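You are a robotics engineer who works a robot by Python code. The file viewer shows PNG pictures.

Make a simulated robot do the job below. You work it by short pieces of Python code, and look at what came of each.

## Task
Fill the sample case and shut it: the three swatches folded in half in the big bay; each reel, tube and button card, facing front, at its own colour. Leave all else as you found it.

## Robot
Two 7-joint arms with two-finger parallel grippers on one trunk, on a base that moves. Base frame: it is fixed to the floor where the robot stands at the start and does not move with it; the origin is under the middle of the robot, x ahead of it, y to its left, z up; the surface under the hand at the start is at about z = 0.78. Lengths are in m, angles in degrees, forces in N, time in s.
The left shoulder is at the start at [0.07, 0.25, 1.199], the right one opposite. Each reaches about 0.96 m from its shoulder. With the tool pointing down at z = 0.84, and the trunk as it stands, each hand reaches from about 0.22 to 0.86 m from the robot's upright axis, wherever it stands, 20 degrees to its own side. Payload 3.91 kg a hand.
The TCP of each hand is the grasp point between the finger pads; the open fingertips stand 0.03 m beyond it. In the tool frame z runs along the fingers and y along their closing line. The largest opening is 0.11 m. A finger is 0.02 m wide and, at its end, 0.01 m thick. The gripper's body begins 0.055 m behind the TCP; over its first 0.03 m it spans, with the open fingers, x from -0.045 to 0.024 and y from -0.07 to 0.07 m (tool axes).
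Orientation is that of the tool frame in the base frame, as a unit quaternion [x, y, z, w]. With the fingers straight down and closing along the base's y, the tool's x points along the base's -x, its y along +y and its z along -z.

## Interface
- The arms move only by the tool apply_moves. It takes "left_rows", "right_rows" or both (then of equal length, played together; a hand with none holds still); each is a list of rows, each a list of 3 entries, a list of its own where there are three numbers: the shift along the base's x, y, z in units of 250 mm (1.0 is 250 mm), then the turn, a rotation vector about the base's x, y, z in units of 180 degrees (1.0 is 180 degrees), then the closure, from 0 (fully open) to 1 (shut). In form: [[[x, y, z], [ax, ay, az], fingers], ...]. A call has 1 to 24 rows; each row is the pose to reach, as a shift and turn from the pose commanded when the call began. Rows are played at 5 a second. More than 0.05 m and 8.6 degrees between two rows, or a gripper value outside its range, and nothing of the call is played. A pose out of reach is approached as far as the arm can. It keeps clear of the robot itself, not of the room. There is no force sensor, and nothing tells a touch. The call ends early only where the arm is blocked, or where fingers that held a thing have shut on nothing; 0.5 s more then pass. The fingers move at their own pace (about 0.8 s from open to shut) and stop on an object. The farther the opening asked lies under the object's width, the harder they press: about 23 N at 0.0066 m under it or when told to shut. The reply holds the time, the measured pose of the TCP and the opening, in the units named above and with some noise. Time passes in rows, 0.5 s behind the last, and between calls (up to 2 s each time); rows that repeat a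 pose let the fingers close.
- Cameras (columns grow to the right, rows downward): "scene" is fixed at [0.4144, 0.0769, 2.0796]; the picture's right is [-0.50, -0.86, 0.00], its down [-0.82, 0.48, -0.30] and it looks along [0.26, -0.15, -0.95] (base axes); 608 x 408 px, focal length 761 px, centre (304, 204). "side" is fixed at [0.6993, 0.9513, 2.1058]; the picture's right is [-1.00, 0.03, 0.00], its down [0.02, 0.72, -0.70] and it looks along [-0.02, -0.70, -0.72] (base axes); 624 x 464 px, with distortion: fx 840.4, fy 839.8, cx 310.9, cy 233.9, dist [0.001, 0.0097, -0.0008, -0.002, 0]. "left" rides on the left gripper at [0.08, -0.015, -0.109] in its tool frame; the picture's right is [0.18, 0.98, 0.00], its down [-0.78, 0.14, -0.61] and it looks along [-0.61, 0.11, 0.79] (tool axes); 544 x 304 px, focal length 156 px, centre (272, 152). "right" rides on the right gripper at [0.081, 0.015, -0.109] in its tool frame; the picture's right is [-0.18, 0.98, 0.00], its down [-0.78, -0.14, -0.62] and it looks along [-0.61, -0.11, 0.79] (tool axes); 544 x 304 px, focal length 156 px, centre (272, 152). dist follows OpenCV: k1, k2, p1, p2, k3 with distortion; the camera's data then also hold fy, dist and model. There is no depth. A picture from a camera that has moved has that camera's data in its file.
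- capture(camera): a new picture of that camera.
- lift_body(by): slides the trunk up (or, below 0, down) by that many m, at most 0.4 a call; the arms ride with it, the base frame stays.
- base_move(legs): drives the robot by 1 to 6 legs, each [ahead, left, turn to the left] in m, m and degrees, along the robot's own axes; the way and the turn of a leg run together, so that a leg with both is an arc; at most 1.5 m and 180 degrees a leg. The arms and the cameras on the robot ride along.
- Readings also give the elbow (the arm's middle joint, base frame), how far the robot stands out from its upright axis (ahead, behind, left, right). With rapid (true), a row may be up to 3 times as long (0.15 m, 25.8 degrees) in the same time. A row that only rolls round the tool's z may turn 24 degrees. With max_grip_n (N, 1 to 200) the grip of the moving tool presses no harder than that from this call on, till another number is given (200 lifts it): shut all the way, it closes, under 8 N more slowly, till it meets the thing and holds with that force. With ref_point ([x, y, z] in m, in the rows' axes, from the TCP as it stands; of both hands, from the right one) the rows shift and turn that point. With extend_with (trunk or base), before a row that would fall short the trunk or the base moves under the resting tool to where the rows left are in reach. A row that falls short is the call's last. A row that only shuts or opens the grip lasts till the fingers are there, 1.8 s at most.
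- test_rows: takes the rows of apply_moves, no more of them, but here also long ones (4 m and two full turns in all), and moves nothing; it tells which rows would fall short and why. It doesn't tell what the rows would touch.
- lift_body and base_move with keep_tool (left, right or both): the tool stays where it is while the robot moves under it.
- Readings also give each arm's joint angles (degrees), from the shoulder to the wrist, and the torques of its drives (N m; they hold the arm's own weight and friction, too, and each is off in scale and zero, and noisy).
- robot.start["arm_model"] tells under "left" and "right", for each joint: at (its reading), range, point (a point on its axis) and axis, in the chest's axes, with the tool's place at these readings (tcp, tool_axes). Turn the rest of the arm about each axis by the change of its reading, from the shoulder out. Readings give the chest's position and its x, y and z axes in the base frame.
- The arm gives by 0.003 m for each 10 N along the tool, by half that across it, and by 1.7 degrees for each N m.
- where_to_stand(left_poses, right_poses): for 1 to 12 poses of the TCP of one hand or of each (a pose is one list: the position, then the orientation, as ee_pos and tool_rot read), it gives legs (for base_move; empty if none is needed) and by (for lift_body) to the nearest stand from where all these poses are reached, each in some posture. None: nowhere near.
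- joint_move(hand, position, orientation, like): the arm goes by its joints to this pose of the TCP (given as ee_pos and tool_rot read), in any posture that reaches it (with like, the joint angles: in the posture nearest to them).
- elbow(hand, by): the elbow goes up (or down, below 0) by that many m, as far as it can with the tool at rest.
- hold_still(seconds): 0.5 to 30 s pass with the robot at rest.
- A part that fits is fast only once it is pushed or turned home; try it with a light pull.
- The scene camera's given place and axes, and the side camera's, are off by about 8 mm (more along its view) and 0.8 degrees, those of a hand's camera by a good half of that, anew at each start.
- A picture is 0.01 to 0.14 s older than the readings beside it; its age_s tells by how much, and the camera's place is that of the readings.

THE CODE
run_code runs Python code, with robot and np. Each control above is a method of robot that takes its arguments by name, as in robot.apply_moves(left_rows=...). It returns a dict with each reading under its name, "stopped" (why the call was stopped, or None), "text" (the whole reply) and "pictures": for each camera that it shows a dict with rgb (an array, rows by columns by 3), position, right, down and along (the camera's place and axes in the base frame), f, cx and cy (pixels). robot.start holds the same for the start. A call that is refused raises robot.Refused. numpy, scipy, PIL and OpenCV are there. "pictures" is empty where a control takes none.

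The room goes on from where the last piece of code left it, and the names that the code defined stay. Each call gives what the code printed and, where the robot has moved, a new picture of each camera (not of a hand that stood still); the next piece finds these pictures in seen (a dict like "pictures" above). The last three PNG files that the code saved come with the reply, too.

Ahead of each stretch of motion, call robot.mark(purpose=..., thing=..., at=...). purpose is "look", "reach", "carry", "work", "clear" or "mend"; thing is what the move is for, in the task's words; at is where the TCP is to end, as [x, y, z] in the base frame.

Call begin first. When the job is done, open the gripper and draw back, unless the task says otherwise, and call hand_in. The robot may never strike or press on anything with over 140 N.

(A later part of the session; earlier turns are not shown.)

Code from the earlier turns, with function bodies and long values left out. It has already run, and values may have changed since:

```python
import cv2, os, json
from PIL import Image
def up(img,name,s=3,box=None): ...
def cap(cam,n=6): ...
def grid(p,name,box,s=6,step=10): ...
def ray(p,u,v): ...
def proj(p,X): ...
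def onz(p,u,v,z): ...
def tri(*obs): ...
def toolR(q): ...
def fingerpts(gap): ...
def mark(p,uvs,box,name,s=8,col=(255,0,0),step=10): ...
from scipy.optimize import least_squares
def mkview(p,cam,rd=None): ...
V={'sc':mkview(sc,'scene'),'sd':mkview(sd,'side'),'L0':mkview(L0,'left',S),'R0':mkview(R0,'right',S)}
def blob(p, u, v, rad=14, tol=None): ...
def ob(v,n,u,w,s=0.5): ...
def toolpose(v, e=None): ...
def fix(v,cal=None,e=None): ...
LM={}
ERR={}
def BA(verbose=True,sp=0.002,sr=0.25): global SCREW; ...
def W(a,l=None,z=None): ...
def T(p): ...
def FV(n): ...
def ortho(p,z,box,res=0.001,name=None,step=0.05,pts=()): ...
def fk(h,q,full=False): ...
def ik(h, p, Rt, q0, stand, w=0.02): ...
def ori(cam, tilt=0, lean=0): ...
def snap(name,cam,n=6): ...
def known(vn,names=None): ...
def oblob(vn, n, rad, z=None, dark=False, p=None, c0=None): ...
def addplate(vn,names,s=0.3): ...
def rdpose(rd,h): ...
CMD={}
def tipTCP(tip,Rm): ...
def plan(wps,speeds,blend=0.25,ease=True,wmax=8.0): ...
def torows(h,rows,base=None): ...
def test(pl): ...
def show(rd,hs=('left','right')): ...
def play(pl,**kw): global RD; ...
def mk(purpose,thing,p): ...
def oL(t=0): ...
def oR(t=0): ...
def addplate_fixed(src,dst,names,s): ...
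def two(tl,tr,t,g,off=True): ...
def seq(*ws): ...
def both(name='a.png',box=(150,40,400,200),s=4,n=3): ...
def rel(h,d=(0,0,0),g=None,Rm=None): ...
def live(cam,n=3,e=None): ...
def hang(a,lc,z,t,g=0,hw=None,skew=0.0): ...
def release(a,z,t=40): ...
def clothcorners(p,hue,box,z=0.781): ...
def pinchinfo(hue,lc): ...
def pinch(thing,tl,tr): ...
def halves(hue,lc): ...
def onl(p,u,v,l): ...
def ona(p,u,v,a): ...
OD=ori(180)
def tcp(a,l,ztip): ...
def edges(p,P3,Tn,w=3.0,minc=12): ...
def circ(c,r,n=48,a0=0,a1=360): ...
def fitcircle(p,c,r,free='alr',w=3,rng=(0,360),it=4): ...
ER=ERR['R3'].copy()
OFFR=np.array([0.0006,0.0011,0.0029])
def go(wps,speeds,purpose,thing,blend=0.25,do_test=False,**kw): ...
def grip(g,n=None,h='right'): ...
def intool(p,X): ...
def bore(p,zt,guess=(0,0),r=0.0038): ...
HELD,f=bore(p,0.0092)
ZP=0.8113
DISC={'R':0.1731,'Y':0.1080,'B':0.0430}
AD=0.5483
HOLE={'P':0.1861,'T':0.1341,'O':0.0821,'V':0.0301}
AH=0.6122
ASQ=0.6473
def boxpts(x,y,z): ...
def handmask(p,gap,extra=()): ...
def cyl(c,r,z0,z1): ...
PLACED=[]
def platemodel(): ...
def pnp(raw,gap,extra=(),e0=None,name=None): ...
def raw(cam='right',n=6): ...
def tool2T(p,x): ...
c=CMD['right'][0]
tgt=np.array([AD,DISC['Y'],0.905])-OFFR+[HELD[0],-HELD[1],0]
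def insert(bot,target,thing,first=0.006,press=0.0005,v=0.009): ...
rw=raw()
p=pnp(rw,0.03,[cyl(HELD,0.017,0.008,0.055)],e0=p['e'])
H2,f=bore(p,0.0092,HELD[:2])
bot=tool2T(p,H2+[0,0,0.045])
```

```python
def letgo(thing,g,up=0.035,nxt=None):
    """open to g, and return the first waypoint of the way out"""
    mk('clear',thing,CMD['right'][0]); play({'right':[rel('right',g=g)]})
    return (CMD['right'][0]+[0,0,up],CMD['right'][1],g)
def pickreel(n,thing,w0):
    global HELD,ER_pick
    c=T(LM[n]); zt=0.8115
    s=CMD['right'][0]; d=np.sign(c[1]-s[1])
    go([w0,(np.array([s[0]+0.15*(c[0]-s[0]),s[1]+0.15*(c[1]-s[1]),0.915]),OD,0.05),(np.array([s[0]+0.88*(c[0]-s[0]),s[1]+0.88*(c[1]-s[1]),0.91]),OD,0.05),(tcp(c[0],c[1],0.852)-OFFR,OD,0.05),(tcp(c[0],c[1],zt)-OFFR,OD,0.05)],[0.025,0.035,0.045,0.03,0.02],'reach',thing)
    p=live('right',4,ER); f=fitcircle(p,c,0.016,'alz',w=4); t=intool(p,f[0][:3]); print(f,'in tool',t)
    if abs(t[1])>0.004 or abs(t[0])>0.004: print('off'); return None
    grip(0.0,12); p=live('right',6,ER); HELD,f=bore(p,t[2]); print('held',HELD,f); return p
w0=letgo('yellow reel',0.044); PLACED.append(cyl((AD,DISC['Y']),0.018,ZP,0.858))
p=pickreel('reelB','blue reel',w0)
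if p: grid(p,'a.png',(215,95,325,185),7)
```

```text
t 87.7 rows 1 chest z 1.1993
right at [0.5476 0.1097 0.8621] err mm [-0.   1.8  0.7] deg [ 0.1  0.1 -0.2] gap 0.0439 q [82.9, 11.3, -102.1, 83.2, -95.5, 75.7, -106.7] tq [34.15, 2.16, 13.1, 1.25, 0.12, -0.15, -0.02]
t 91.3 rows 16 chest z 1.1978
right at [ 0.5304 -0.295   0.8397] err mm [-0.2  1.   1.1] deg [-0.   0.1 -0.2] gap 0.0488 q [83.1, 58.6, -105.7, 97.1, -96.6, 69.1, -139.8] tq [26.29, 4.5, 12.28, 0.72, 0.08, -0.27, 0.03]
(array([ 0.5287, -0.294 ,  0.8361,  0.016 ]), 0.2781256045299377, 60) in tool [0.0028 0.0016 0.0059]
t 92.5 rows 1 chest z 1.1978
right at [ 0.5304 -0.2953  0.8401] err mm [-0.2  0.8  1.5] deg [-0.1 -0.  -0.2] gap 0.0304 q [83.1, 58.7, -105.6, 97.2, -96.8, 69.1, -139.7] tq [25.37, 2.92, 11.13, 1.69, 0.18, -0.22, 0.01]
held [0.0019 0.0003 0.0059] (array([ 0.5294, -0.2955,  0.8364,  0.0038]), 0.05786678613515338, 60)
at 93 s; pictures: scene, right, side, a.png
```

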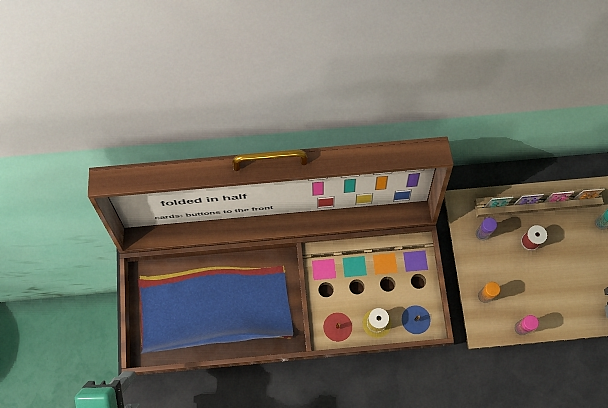

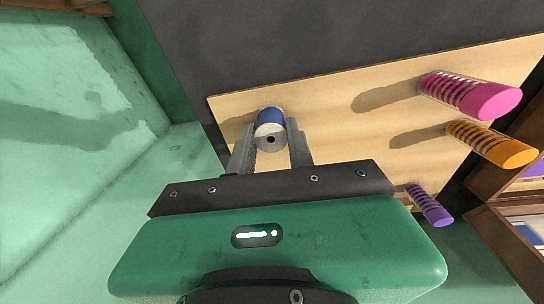

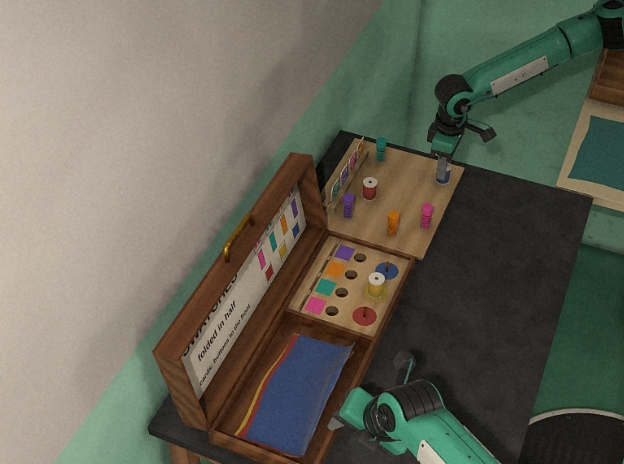

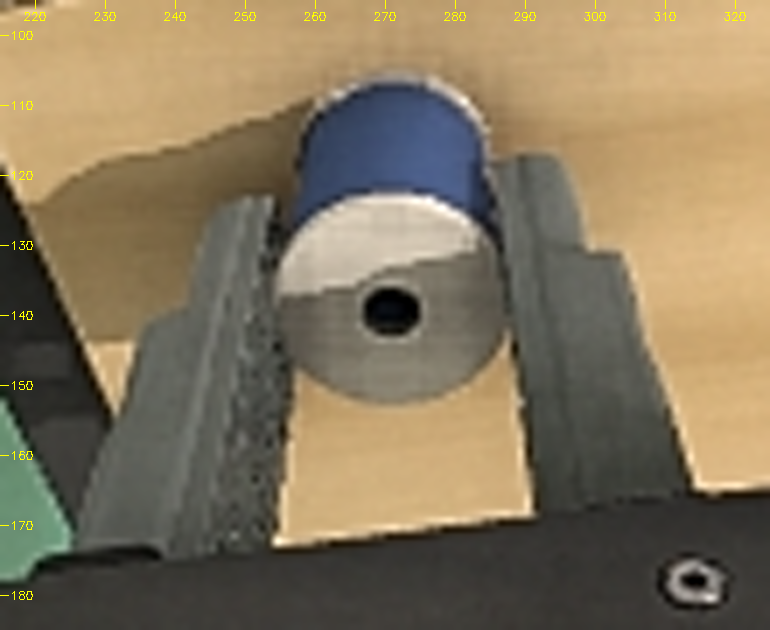

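```python
OFFP=np.array([0.0012,0.0008,0.0032])  # true minus commanded over the plate
def carryreel(col,thing,zc=0.928):
    global HELD
    c=CMD['right'][0]; tgt=np.array([AD,DISC[col],0.905])-OFFP+[HELD[0],-HELD[1],0]; s=c[:2]; d=tgt[:2]-s
    go([(np.r_[s+0.02*d,zc-0.008],OD,0),(np.r_[s+0.2*d,zc],OD,0),(np.r_[s+0.85*d,zc],OD,0),(tgt+[0,0,0.012],OD,0),(tgt,OD,0)],[0.03,0.04,0.042,0.025,0.012],'carry',thing)
    p=pnp(raw(),0.03,[cyl(HELD,0.017,0.008,0.055)]); H2,f=bore(p,HELD[2],HELD[:2]); bot=tool2T(p,H2+[0,0,0.045])
    d=np.array([AD,DISC[col]])-bot[:2]; print('held',H2,'bottom',bot,'to peg mm',np.round(d*1000,1))
    mark(p,list(p['pts'])+list(proj(p,W(circ(bot,0.016,16)[0]))),(170,50,380,190),'a.png',6)
    if np.linalg.norm(d)>0.003 or len(p['pts'])<50: print('check first'); return p,bot
    insert(bot,(AD,DISC[col],ZP),thing,press=0.0)
    p=pnp(raw(),0.03,[cyl(HELD,0.017,0.008,0.055)],e0=p['e']); H2,f=bore(p,HELD[2],HELD[:2]); bot=tool2T(p,H2+[0,0,0.045]); print('held',H2,'bottom',bot)
    mark(p,list(p['pts']),(170,50,380,190),'b.png',6); return p,bot
HELD,f=bore(p,0.0092); print(HELD)
p,bot=carryreel('B','blue reel')
```

```text
[-0.0002 -0.0002  0.0092]
t 95.9 rows 15 chest z 1.1984
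right at [0.5462 0.0435 0.9033] err mm [-0.7  1.2  1.5] deg [-0.   0.1 -0.2] gap 0.0304 q [86.7, 20.9, -100.9, 91.9, -93.7, 78.0, -108.3] tq [33.14, 2.0, 12.01, 0.41, 0.01, -0.34, -0.07]
pnp: n 181 median 0.12 px err mm [ 1.8 -0.2  2.4] deg [-0.21  0.03 -0.22]
held [-0.0002 -0.0002  0.0092] bottom [0.5478 0.0426 0.8518] to peg mm [0.5 0.4]
t 97.7 rows 7 chest z 1.1986
right at [0.5469 0.0441 0.8632] err mm [-0.4  1.3  1.9] deg [ 0.   0.  -0.2] gap 0.0304 q [84.0, 19.9, -103.3, 89.7, -95.9, 74.6, -108.7] tq [32.71, 2.31, 10.57, 1.69, 0.29, -0.35, 0.0]
pnp: n 134 median 0.09 px err mm [ 1.8 -0.4  2.6] deg [-0.25  0.09 -0.2 ]
held [-0.0002 -0.0002  0.0092] bottom [0.5485 0.0429 0.8118]
at 98 s; pictures: scene, right, side, a.png, b.png
```

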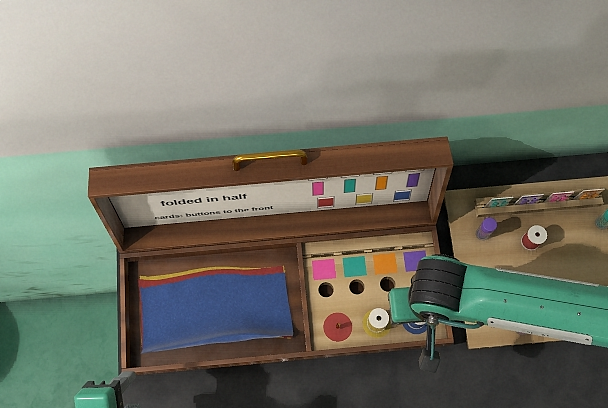

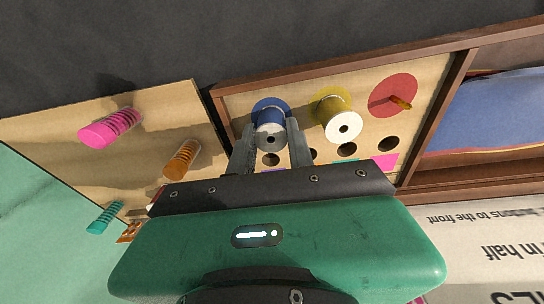

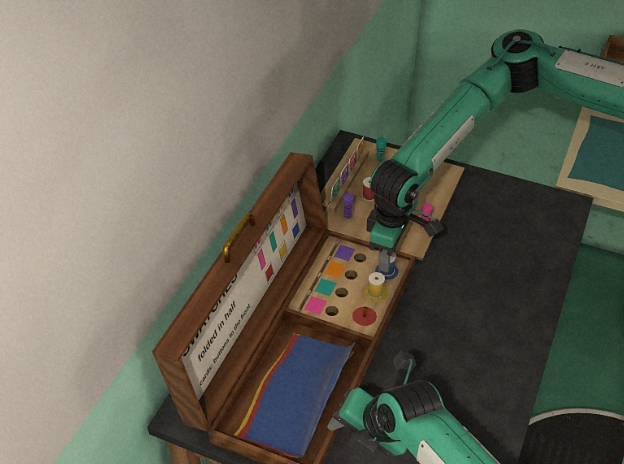

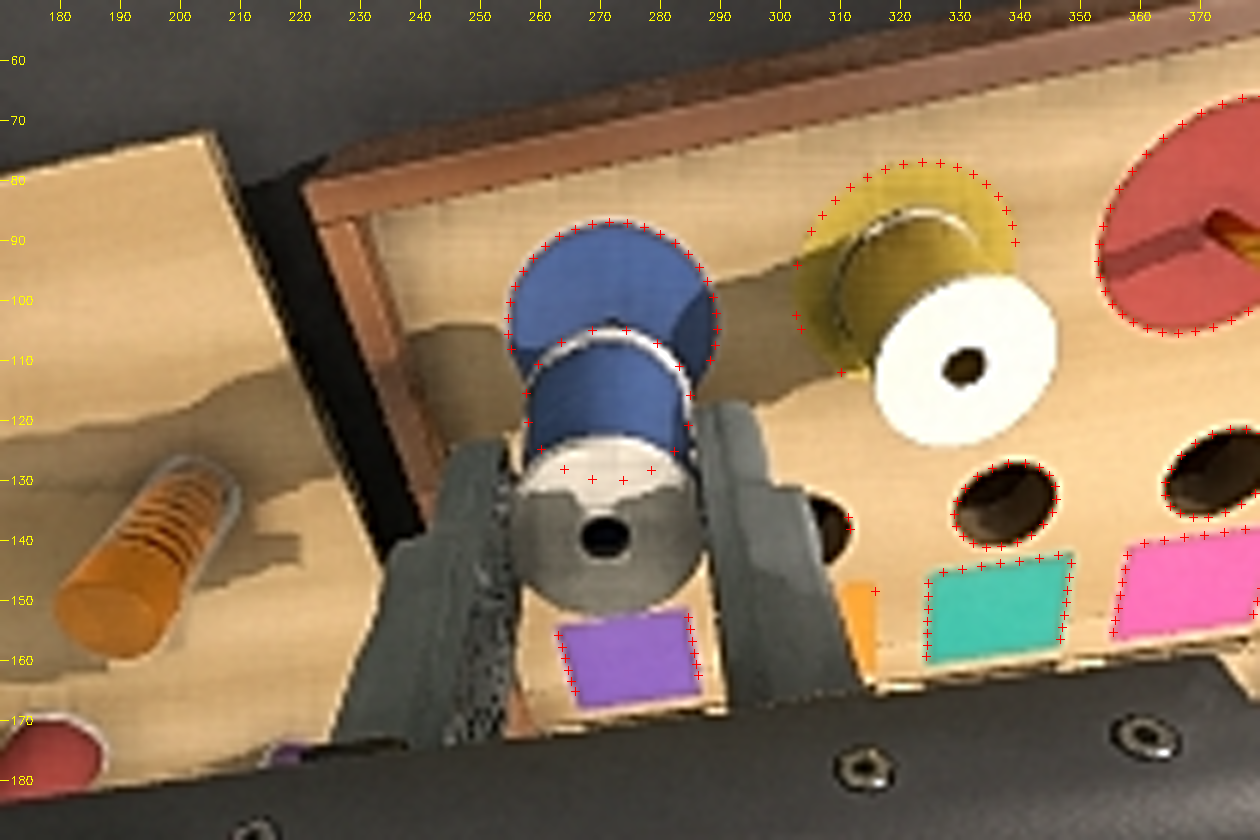

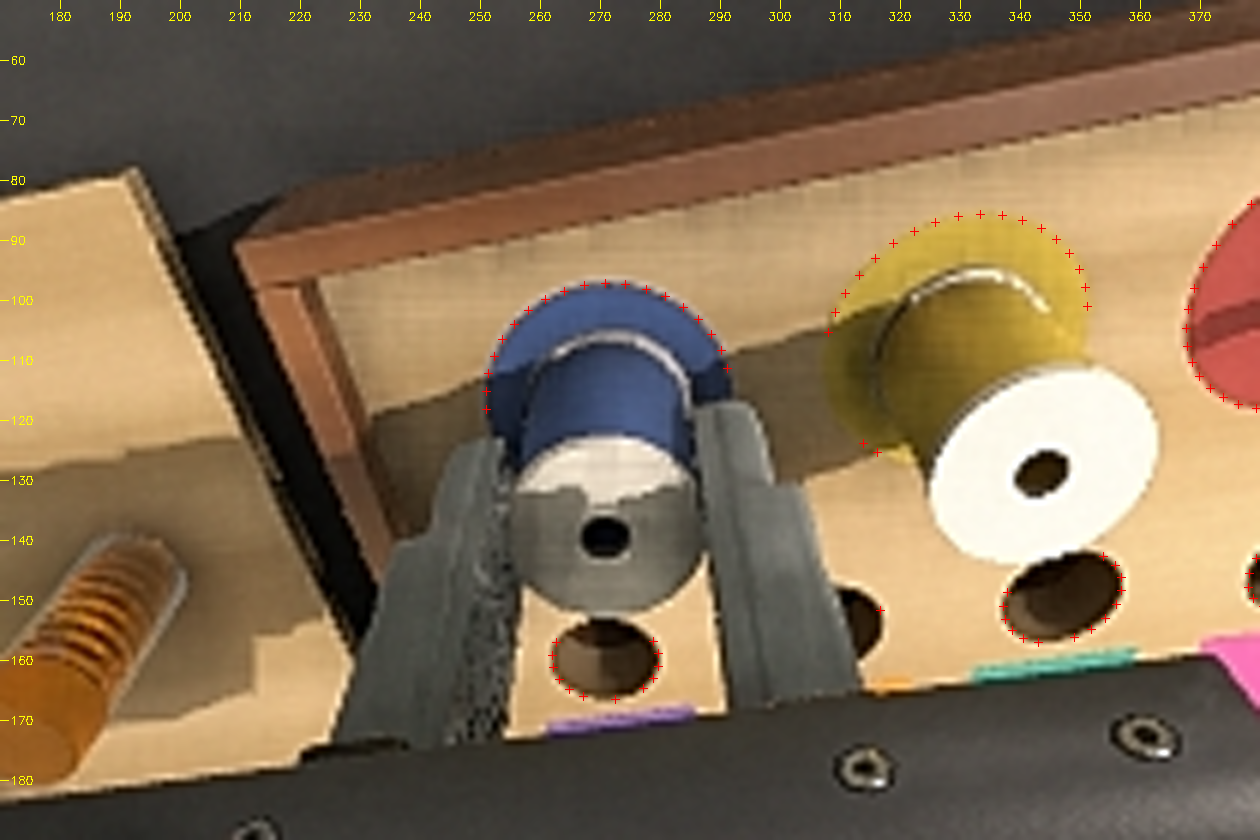

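```python
w0=letgo('blue reel',0.044); PLACED.append(cyl((AD,DISC['B']),0.018,ZP,0.858))
p=pickreel('reelR','red reel',w0)
if p:
    HELD,f=bore(p,0.0092); print(HELD); mark(p,proj(p,p['tp']+(circ(HELD+[0,0,0.045],0.016,16)[0])@p['tR'].T),(215,95,325,185),'a.png',7)
```

```text
t 98.3 rows 1 chest z 1.1984
right at [0.5466 0.0439 0.8619] err mm [-0.8  1.2  0.6] deg [-0.   0.1 -0.2] gap 0.0442 q [84.0, 19.9, -103.3, 89.8, -95.9, 74.6, -108.7] tq [34.76, 2.12, 12.31, 0.65, 0.21, -0.09, 0.06]
t 101.2 rows 12 chest z 1.2006
right at [ 0.6674 -0.1768  0.8395] err mm [-0.7  0.8  0.9] deg [-0.   0.2 -0.2] gap 0.0502 q [81.3, 33.1, -101.4, 69.2, -91.3, 72.4, -143.0] tq [35.91, 3.27, 11.65, 0.1, -0.02, -0.3, 0.0]
(array([ 0.6661, -0.1755,  0.835 ,  0.016 ]), 0.3110747712608952, 53) in tool [0.0022 0.0018 0.0068]
t 102.3 rows 1 chest z 1.2005
right at [ 0.6669 -0.1754  0.8398] err mm [-1.2  2.1  1.2] deg [-0.3 -0.1 -0.2] gap 0.03 q [81.4, 33.1, -101.5, 69.5, -91.6, 72.4, -142.6] tq [36.72, 3.45, 11.63, 0.85, 0.03, -0.34, -0.01]
held [0.0014 0.0002 0.0068] (array([ 0.6667, -0.176 ,  0.8351,  0.0037]), 0.07989881890133534, 60)
[-0.0002 -0.0001  0.0092]
at 102 s; pictures: scene, right, side, a.png
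```

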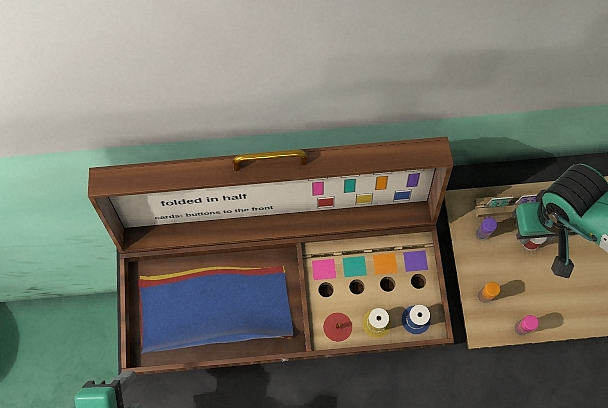

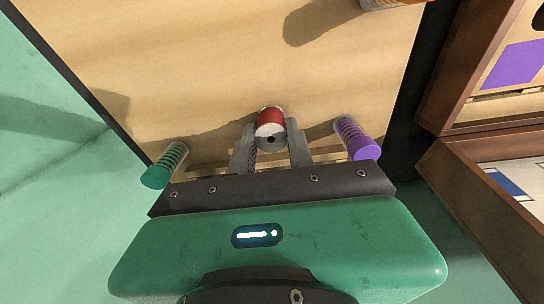

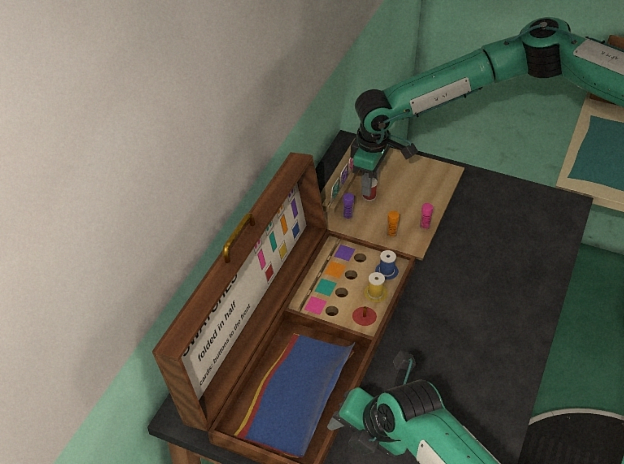

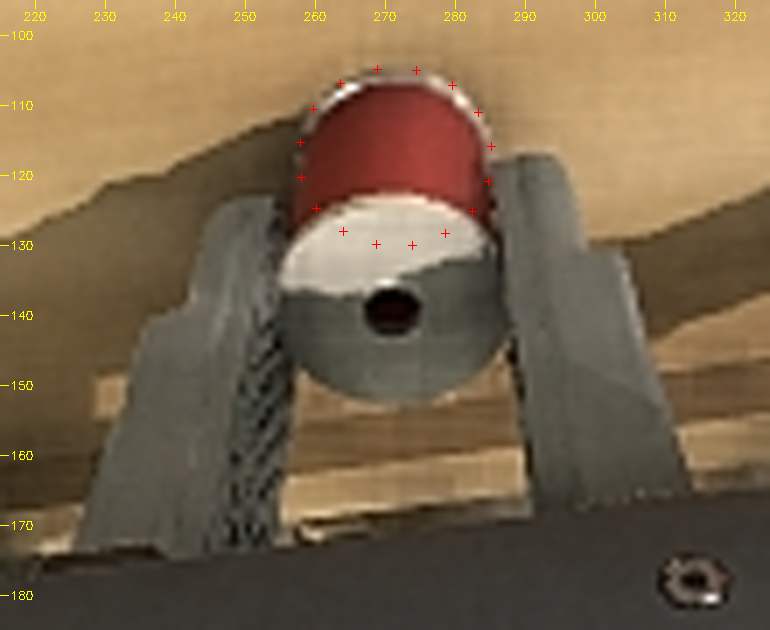

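```python
V['R4']=dict(raw()); ERR['R4']=ER.copy()
p,bot=carryreel('R','red reel',zc=0.931)
grid(V['R4'],'c.png',(125,100,400,200),6)
```

```text
t 106.0 rows 16 chest z 1.1998
right at [0.546  0.1739 0.903 ] err mm [-0.9  1.5  1.2] deg [ 0.   0.  -0.2] gap 0.03 q [85.9, 3.2, -100.4, 77.8, -92.0, 78.5, -104.8] tq [35.37, 2.5, 12.04, 0.39, 0.17, -0.18, -0.02]
pnp: n 131 median 0.09 px err mm [ 2.1 -0.3  3.1] deg [-0.02 -0.02 -0.19]
held [-0.0002 -0.0001  0.0092] bottom [0.548  0.1729 0.8521] to peg mm [0.3 0.2]
t 107.6 rows 7 chest z 1.1999
right at [0.5459 0.1745 0.8635] err mm [-1.3  1.9  2.5] deg [ 0.1 -0.1 -0.3] gap 0.03 q [82.8, 2.4, -102.3, 75.6, -94.2, 75.8, -105.4] tq [32.22, 0.65, 10.12, 0.11, 0.0, -0.63, -0.05]
pnp: n 87 median 0.10 px err mm [ 2.4 -0.5  2.5] deg [-0.13 -0.04 -0.24]
held [-0.0002 -0.0002  0.0092] bottom [0.5485 0.1733 0.812 ]
at 108 s; pictures: scene, right, side, a.png, b.png, c.png
```

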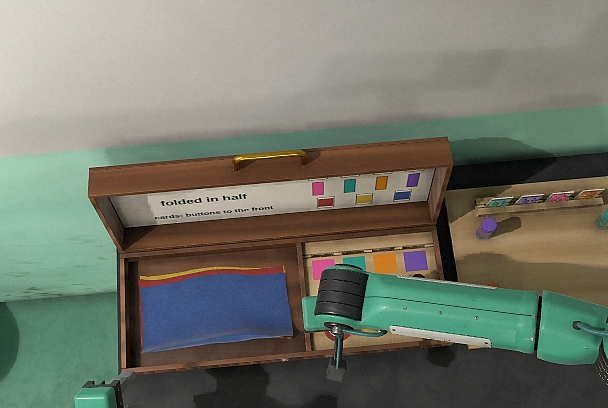

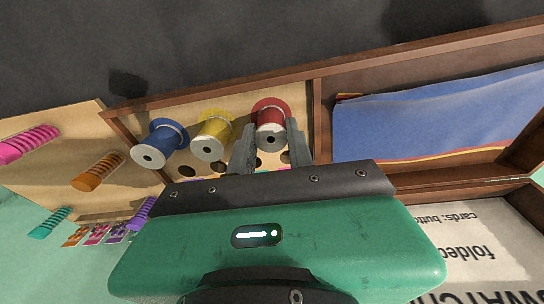

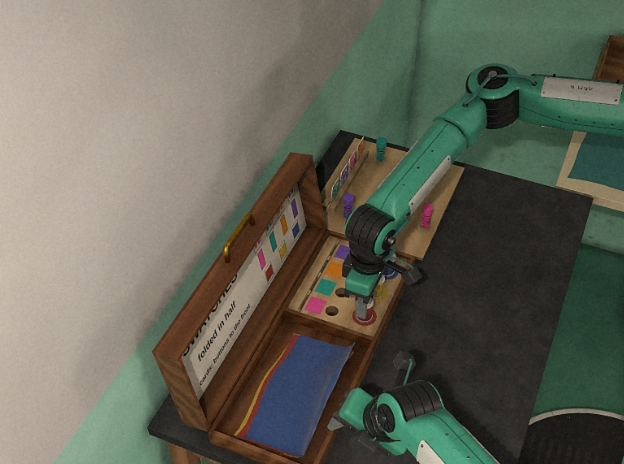

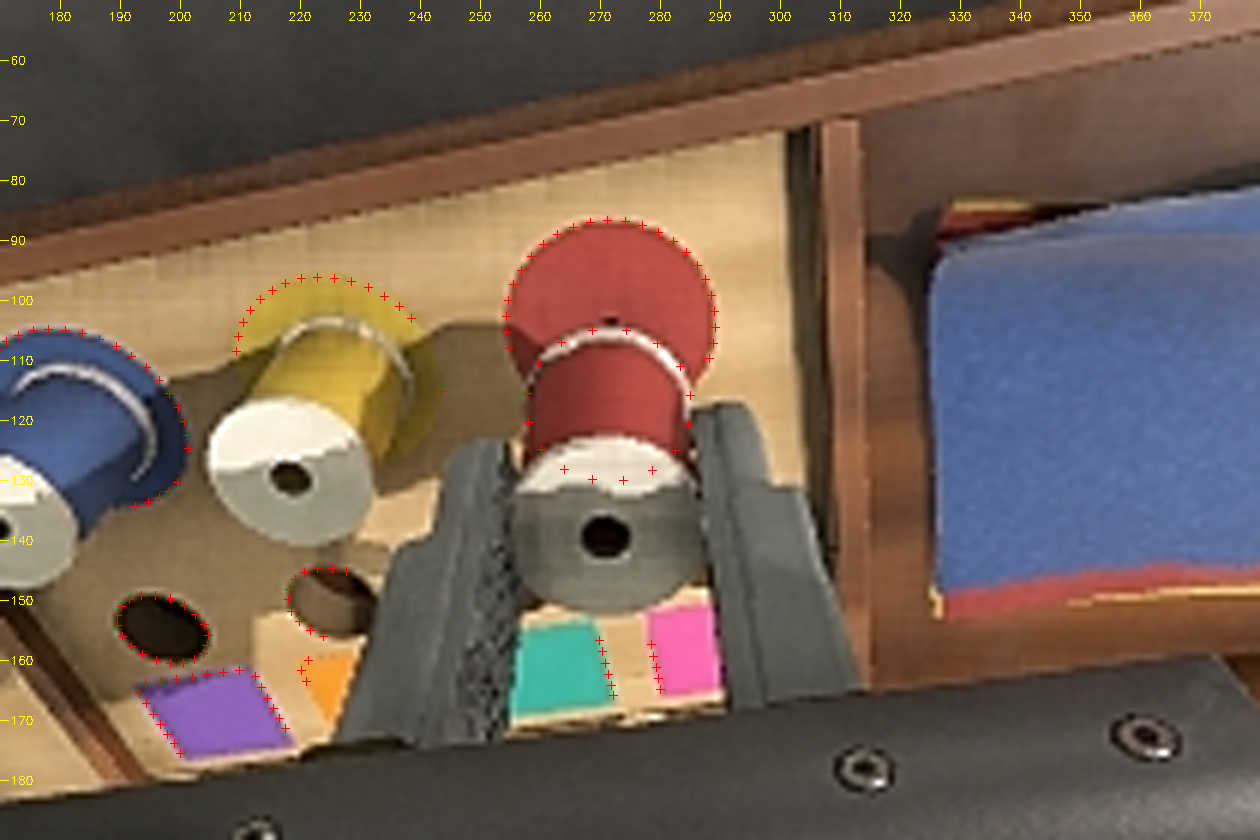

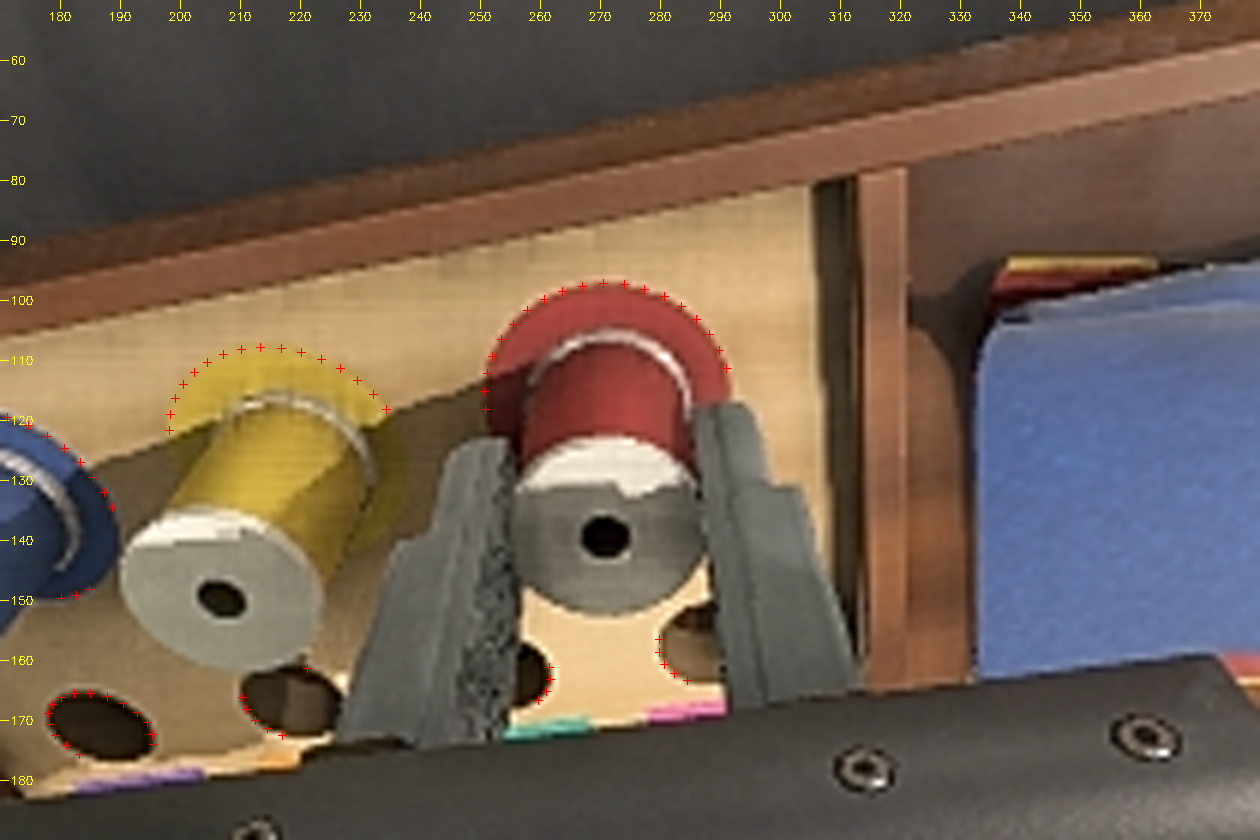

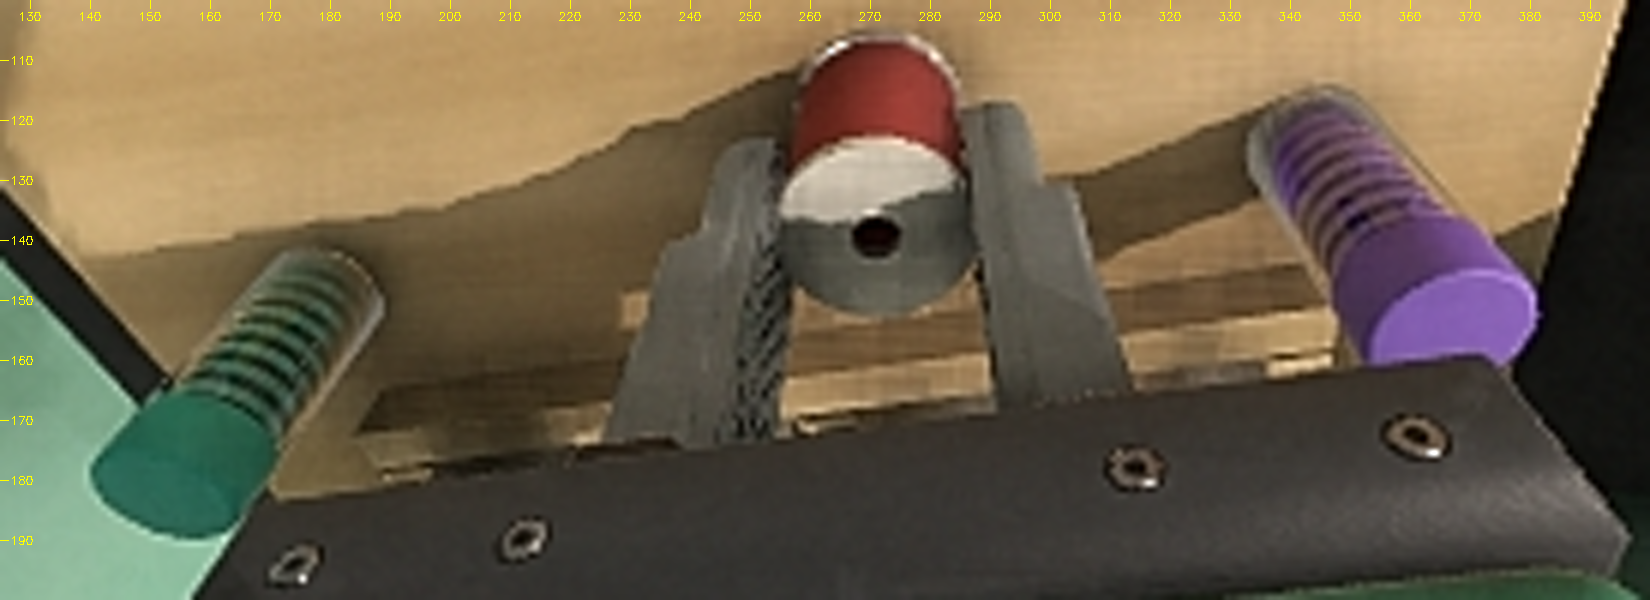

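```python
R4=FV('R4')
ft=fitcircle(R4,T(onz(R4,152.5,181.5,0.848)),0.0115,'al',w=2); print('teal R4',ft, T(tri((R4,152.5,181.5),(FV('R1'),250.3,157),(FV('R0'),134.6,81.6))[0]))
print('violet R4',fitcircle(R4,T(onz(R4,367,154,0.848)),0.0115,'al',w=2,rng=(90,270)))
TUBE={'O':(0.5808,-0.0813),'P':(0.5214,-0.1331),'V':(0.6895,-0.0959),'T':tuple(ft[0][:2])}
ZT=0.8478
def topfit(p,zt,guess=(0,0),r=0.0115,w=3):
    X=tool2T(p,[guess[0],guess[1],zt]); f=fitcircle(p,X,r,'al',w=w); t=intool(p,f[0][:3]); return t,f
def picktube(k,thing,w0,g=0.042):
    global HELD
    c=TUBE[k]; s=CMD['right'][0]; d=np.array(c)-s[:2]
    go([w0,(np.r_[s[:2]+0.15*d,0.917],OD,g),(np.r_[s[:2]+0.88*d,0.913],OD,g),(tcp(c[0],c[1],0.865)-OFFR,OD,g),(tcp(c[0],c[1],ZT-0.02)-OFFR,OD,g)],[0.025,0.035,0.045,0.03,0.018],'reach',thing)
    p0=live('right',6,ER); f=fitcircle(p0,[c[0],c[1],ZT],0.0115,'al',w=4); t=intool(p0,f[0][:3]); print(f,'in tool',t)
    a=mark(p0,proj(p0,W(np.vstack([circ(f[0][:3],0.0115,12)[0],circ(f[0][:3]-[0,0,0.06],0.011,12)[0]]))),(230,85,315,170),'a.png',9)
    if abs(t[1])>0.004 or abs(t[0])>0.004: print('off'); return None
    grip(0.0,8); p=live('right',6,ER); H,f=topfit(p,t[2],(t[0],0)); print('held',H,f); HELD=np.array([(H[0]+t[0])/2,-0.0002,t[2]])
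    b=mark(p,proj(p,p['tp']+np.vstack([circ(HELD,0.0115,12)[0],circ(HELD+[0,0,0.06],0.011,12)[0]])@p['tR'].T),(230,85,315,170),'a.png',9)
    Image.fromarray(np.hstack([a,b])).save('a.png'); return p
w0=letgo('red reel',0.044); PLACED.append(cyl((AD,DISC['R']),0.018,ZP,0.858))
p=picktube('O','orange tube',w0)
```

```text
teal R4 (array([ 0.6895, -0.3055,  0.848 ,  0.0115]), 0.15328818176744022, 46) [ 0.6883 -0.3047  0.8479]
violet R4 (array([ 0.6895, -0.0944,  0.848 ,  0.0115]), 0.11518142637876345, 60)
t 108.4 rows 1 chest z 1.1998
right at [0.5461 0.1739 0.862 ] err mm [-1.   1.4  1. ] deg [ 0.1 -0.1 -0.2] gap 0.0439 q [82.7, 2.5, -102.4, 75.7, -94.2, 75.7, -105.5] tq [34.85, 1.19, 11.93, 0.52, 0.25, -0.11, -0.02]
t 111.1 rows 12 chest z 1.2021
right at [ 0.5792 -0.0812  0.8556] err mm [-1.   1.2  0.7] deg [-0.1 -0.  -0.2] gap 0.0409 q [83.4, 32.9, -103.6, 89.7, -95.9, 72.8, -121.7] tq [33.48, 2.19, 13.37, 0.78, -0.09, -0.35, 0.02]
(array([ 0.5814, -0.0819,  0.8478,  0.0115]), 0.20819723973347087, 58) in tool [-0.0011 -0.      0.0099]
t 113.3 rows 1 chest z 1.2022
right at [ 0.5793 -0.081   0.8561] err mm [-0.9  1.4  1.2] deg [ 0.2  0.2 -0.2] gap 0.0234 q [83.4, 32.9, -103.4, 89.5, -95.5, 72.8, -122.0] tq [32.6, 3.78, 11.81, 0.48, 0.03, -0.3, -0.03]
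held [-0.0005 -0.0003  0.0099] (array([ 0.5808, -0.0818,  0.8483,  0.0115]), 0.23465142743251344, 59)
at 113 s; pictures: scene, right, side, a.png
```

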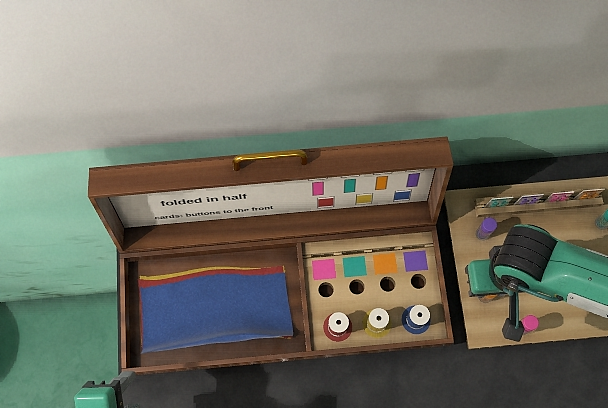

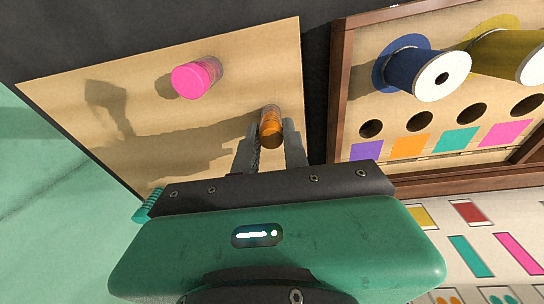

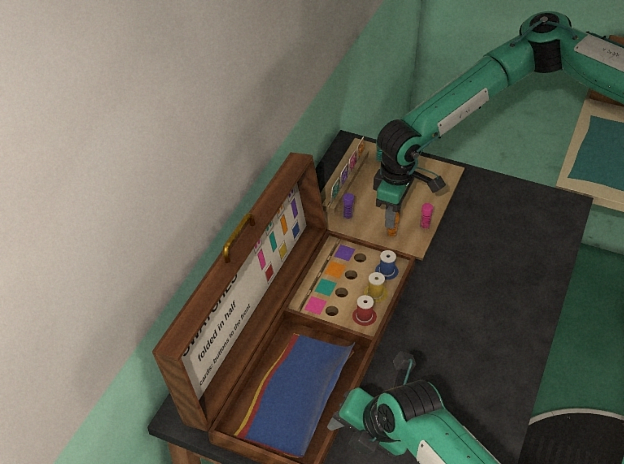

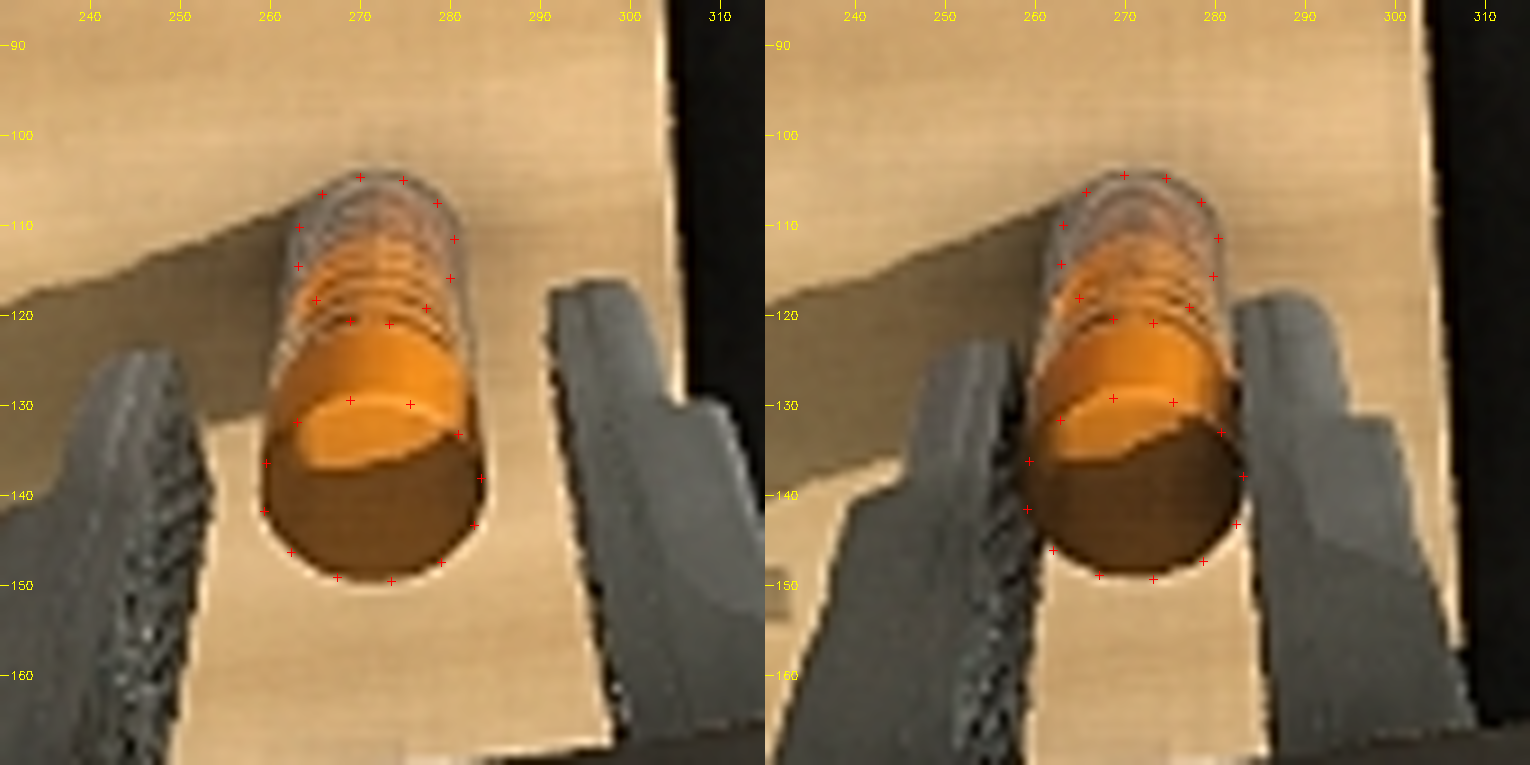

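```python
RTB=0.0118
def tubefit(p,H):
    """tool x,y of the held tube's axis from the cap's top circle and the foot's near arc"""
    x=np.array([H[0],H[1]])
    def model(x):
        a,ta=circ([x[0],x[1],H[2]],RTB,48); b,tb=circ([x[0],x[1],H[2]+0.06],RTB,20,-70,70)
        keep=np.abs(a[:,1]-x[1])<0.0100
        return T(p['tp']+np.vstack([a[keep],b])@p['tR'].T),T(np.vstack([ta[keep],tb])@p['tR'].T)
    for w in(2,1.5,1.2):
        P3,Tn=model(x); q,n,ok=edges(p,P3,Tn,w,minc=10)
        s=least_squares(lambda y:((proj(p,W(model(y)[0]))-q)*n).sum(1)[ok],x,loss='cauchy',f_scale=0.3,x_scale=0.001); x=s.x
    return np.array([x[0],x[1],H[2]]),float(np.median(np.abs(s.fun)))
def carrytube(k,thing,zb):
    c=CMD['right'][0]; L=HELD[2]+0.06; zc=zb+L-0.003; tgt=np.array([AH,HOLE[k],ZP+0.008+L])-OFFP+[HELD[0],-HELD[1],0]; s=c[:2]; d=tgt[:2]-s
    go([(np.r_[s+0.02*d,zc-0.008],OD,0),(np.r_[s+0.2*d,zc],OD,0),(np.r_[s+0.85*d,zc],OD,0),(tgt+[0,0,max(0.010,zc-tgt[2]-0.012)],OD,0),(tgt,OD,0)],[0.03,0.04,0.042,0.025,0.014],'carry',thing)
    p=pnp(raw(),0.0234,[cyl(HELD,0.0125,0.008,0.071)]); H2,f=tubefit(p,HELD); bot=tool2T(p,H2+[0,0,0.06])
    d=np.array([AH,HOLE[k]])-bot[:2]; print('held',H2,f,'bottom',bot,'to hole mm',np.round(d*1000,1))
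    mark(p,list(p['pts'])+list(proj(p,W(circ(bot,RTB,12)[0]))),(200,60,345,170),'a.png',10)
    return p,bot
HELD,f=tubefit(p,HELD); print(HELD,f)
p,bot=carrytube('O','orange tube',0.845)
```

```text
[-0.0005 -0.0005  0.0099] 0.3264654608166886
t 116.0 rows 9 chest z 1.1977
right at [0.6094 0.0827 0.8868] err mm [-1.1  0.8  0.8] deg [-0.1 -0.1 -0.2] gap 0.0234 q [85.4, 11.5, -101.2, 74.0, -91.3, 76.9, -116.9] tq [36.63, 2.53, 12.44, 0.16, 0.14, -0.17, 0.05]
pnp: n 177 median 0.10 px err mm [ 2.3 -0.6  2.8] deg [-0.11  0.17 -0.21]
held [-0.0005 -0.0004  0.0099] 0.15007537756545997 bottom [0.6119 0.0813 0.82  ] to hole mm [0.3 0.8]
at 116 s; pictures: scene, right, side, a.png
```

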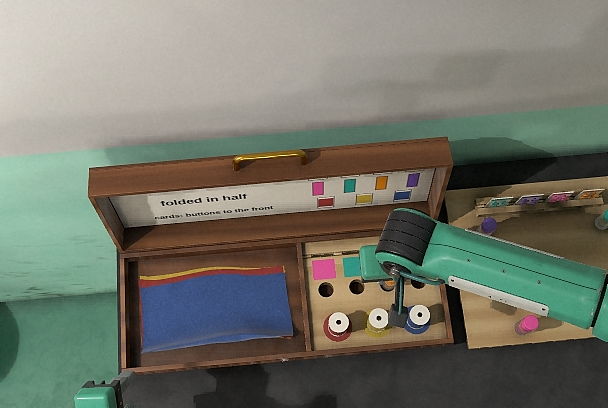

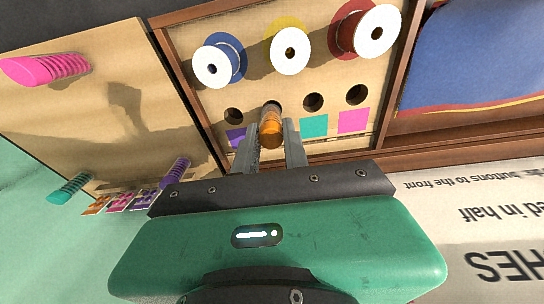

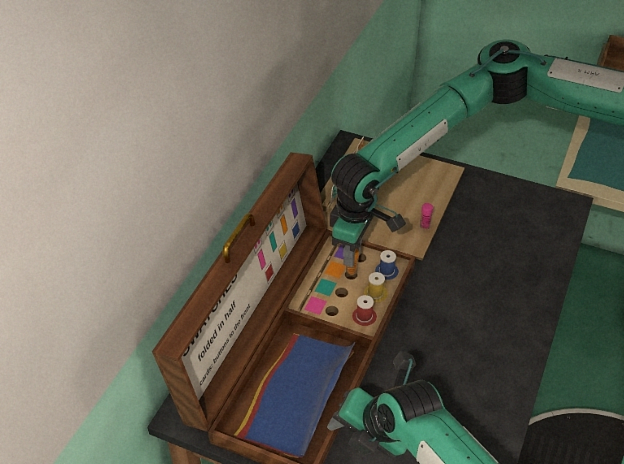

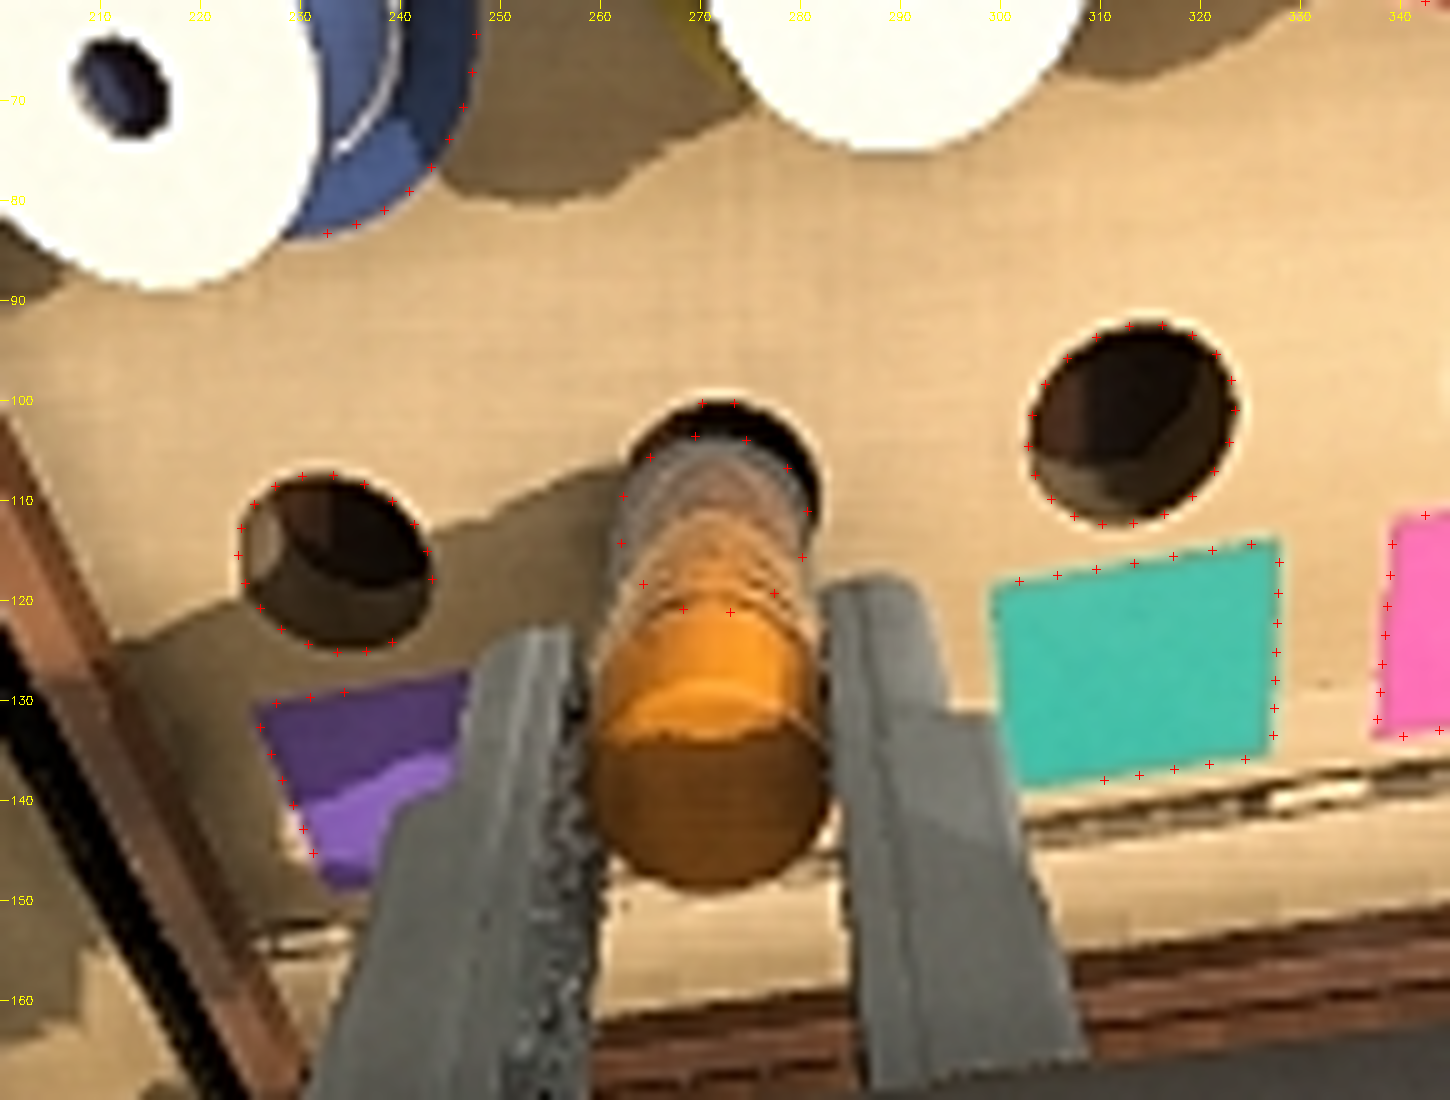

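```python
def sinktube(k,thing,p,bot,zf=0.7878):
    insert(bot,(AH,HOLE[k],zf),thing,first=0.004,press=0.0,v=0.008)
    p=pnp(raw(),0.0234,[cyl(HELD,0.0125,0.008,0.05)],e0=p['e']); H2,f=topfit(p,HELD[2],HELD[:2],RTB,w=2); bot=tool2T(p,H2+[0,0,0.06]); print('held',H2,'bottom',bot)
    mark(p,list(p['pts'])+list(proj(p,p['tp']+circ(HELD,RTB,12)[0]@p['tR'].T)),(200,70,345,180),'b.png',8); return p
p=sinktube('O','orange tube',p,bot)
```

```text
t 117.6 rows 7 chest z 1.1979
right at [0.6106 0.0826 0.8587] err mm [-0.3 -0.   4.9] deg [ 0.  -0.1 -0.2] gap 0.0234 q [83.1, 10.7, -102.2, 72.0, -92.7, 75.0, -117.7] tq [29.89, 0.05, 8.34, 0.39, 0.07, -0.75, -0.04]
pnp: n 175 median 0.11 px err mm [ 2.2 -0.5  2.9] deg [-0.13  0.27 -0.2 ]
held [-0.0003 -0.0005  0.0099] bottom [0.6127 0.0812 0.7918]
at 118 s; pictures: scene, right, side, b.png
```

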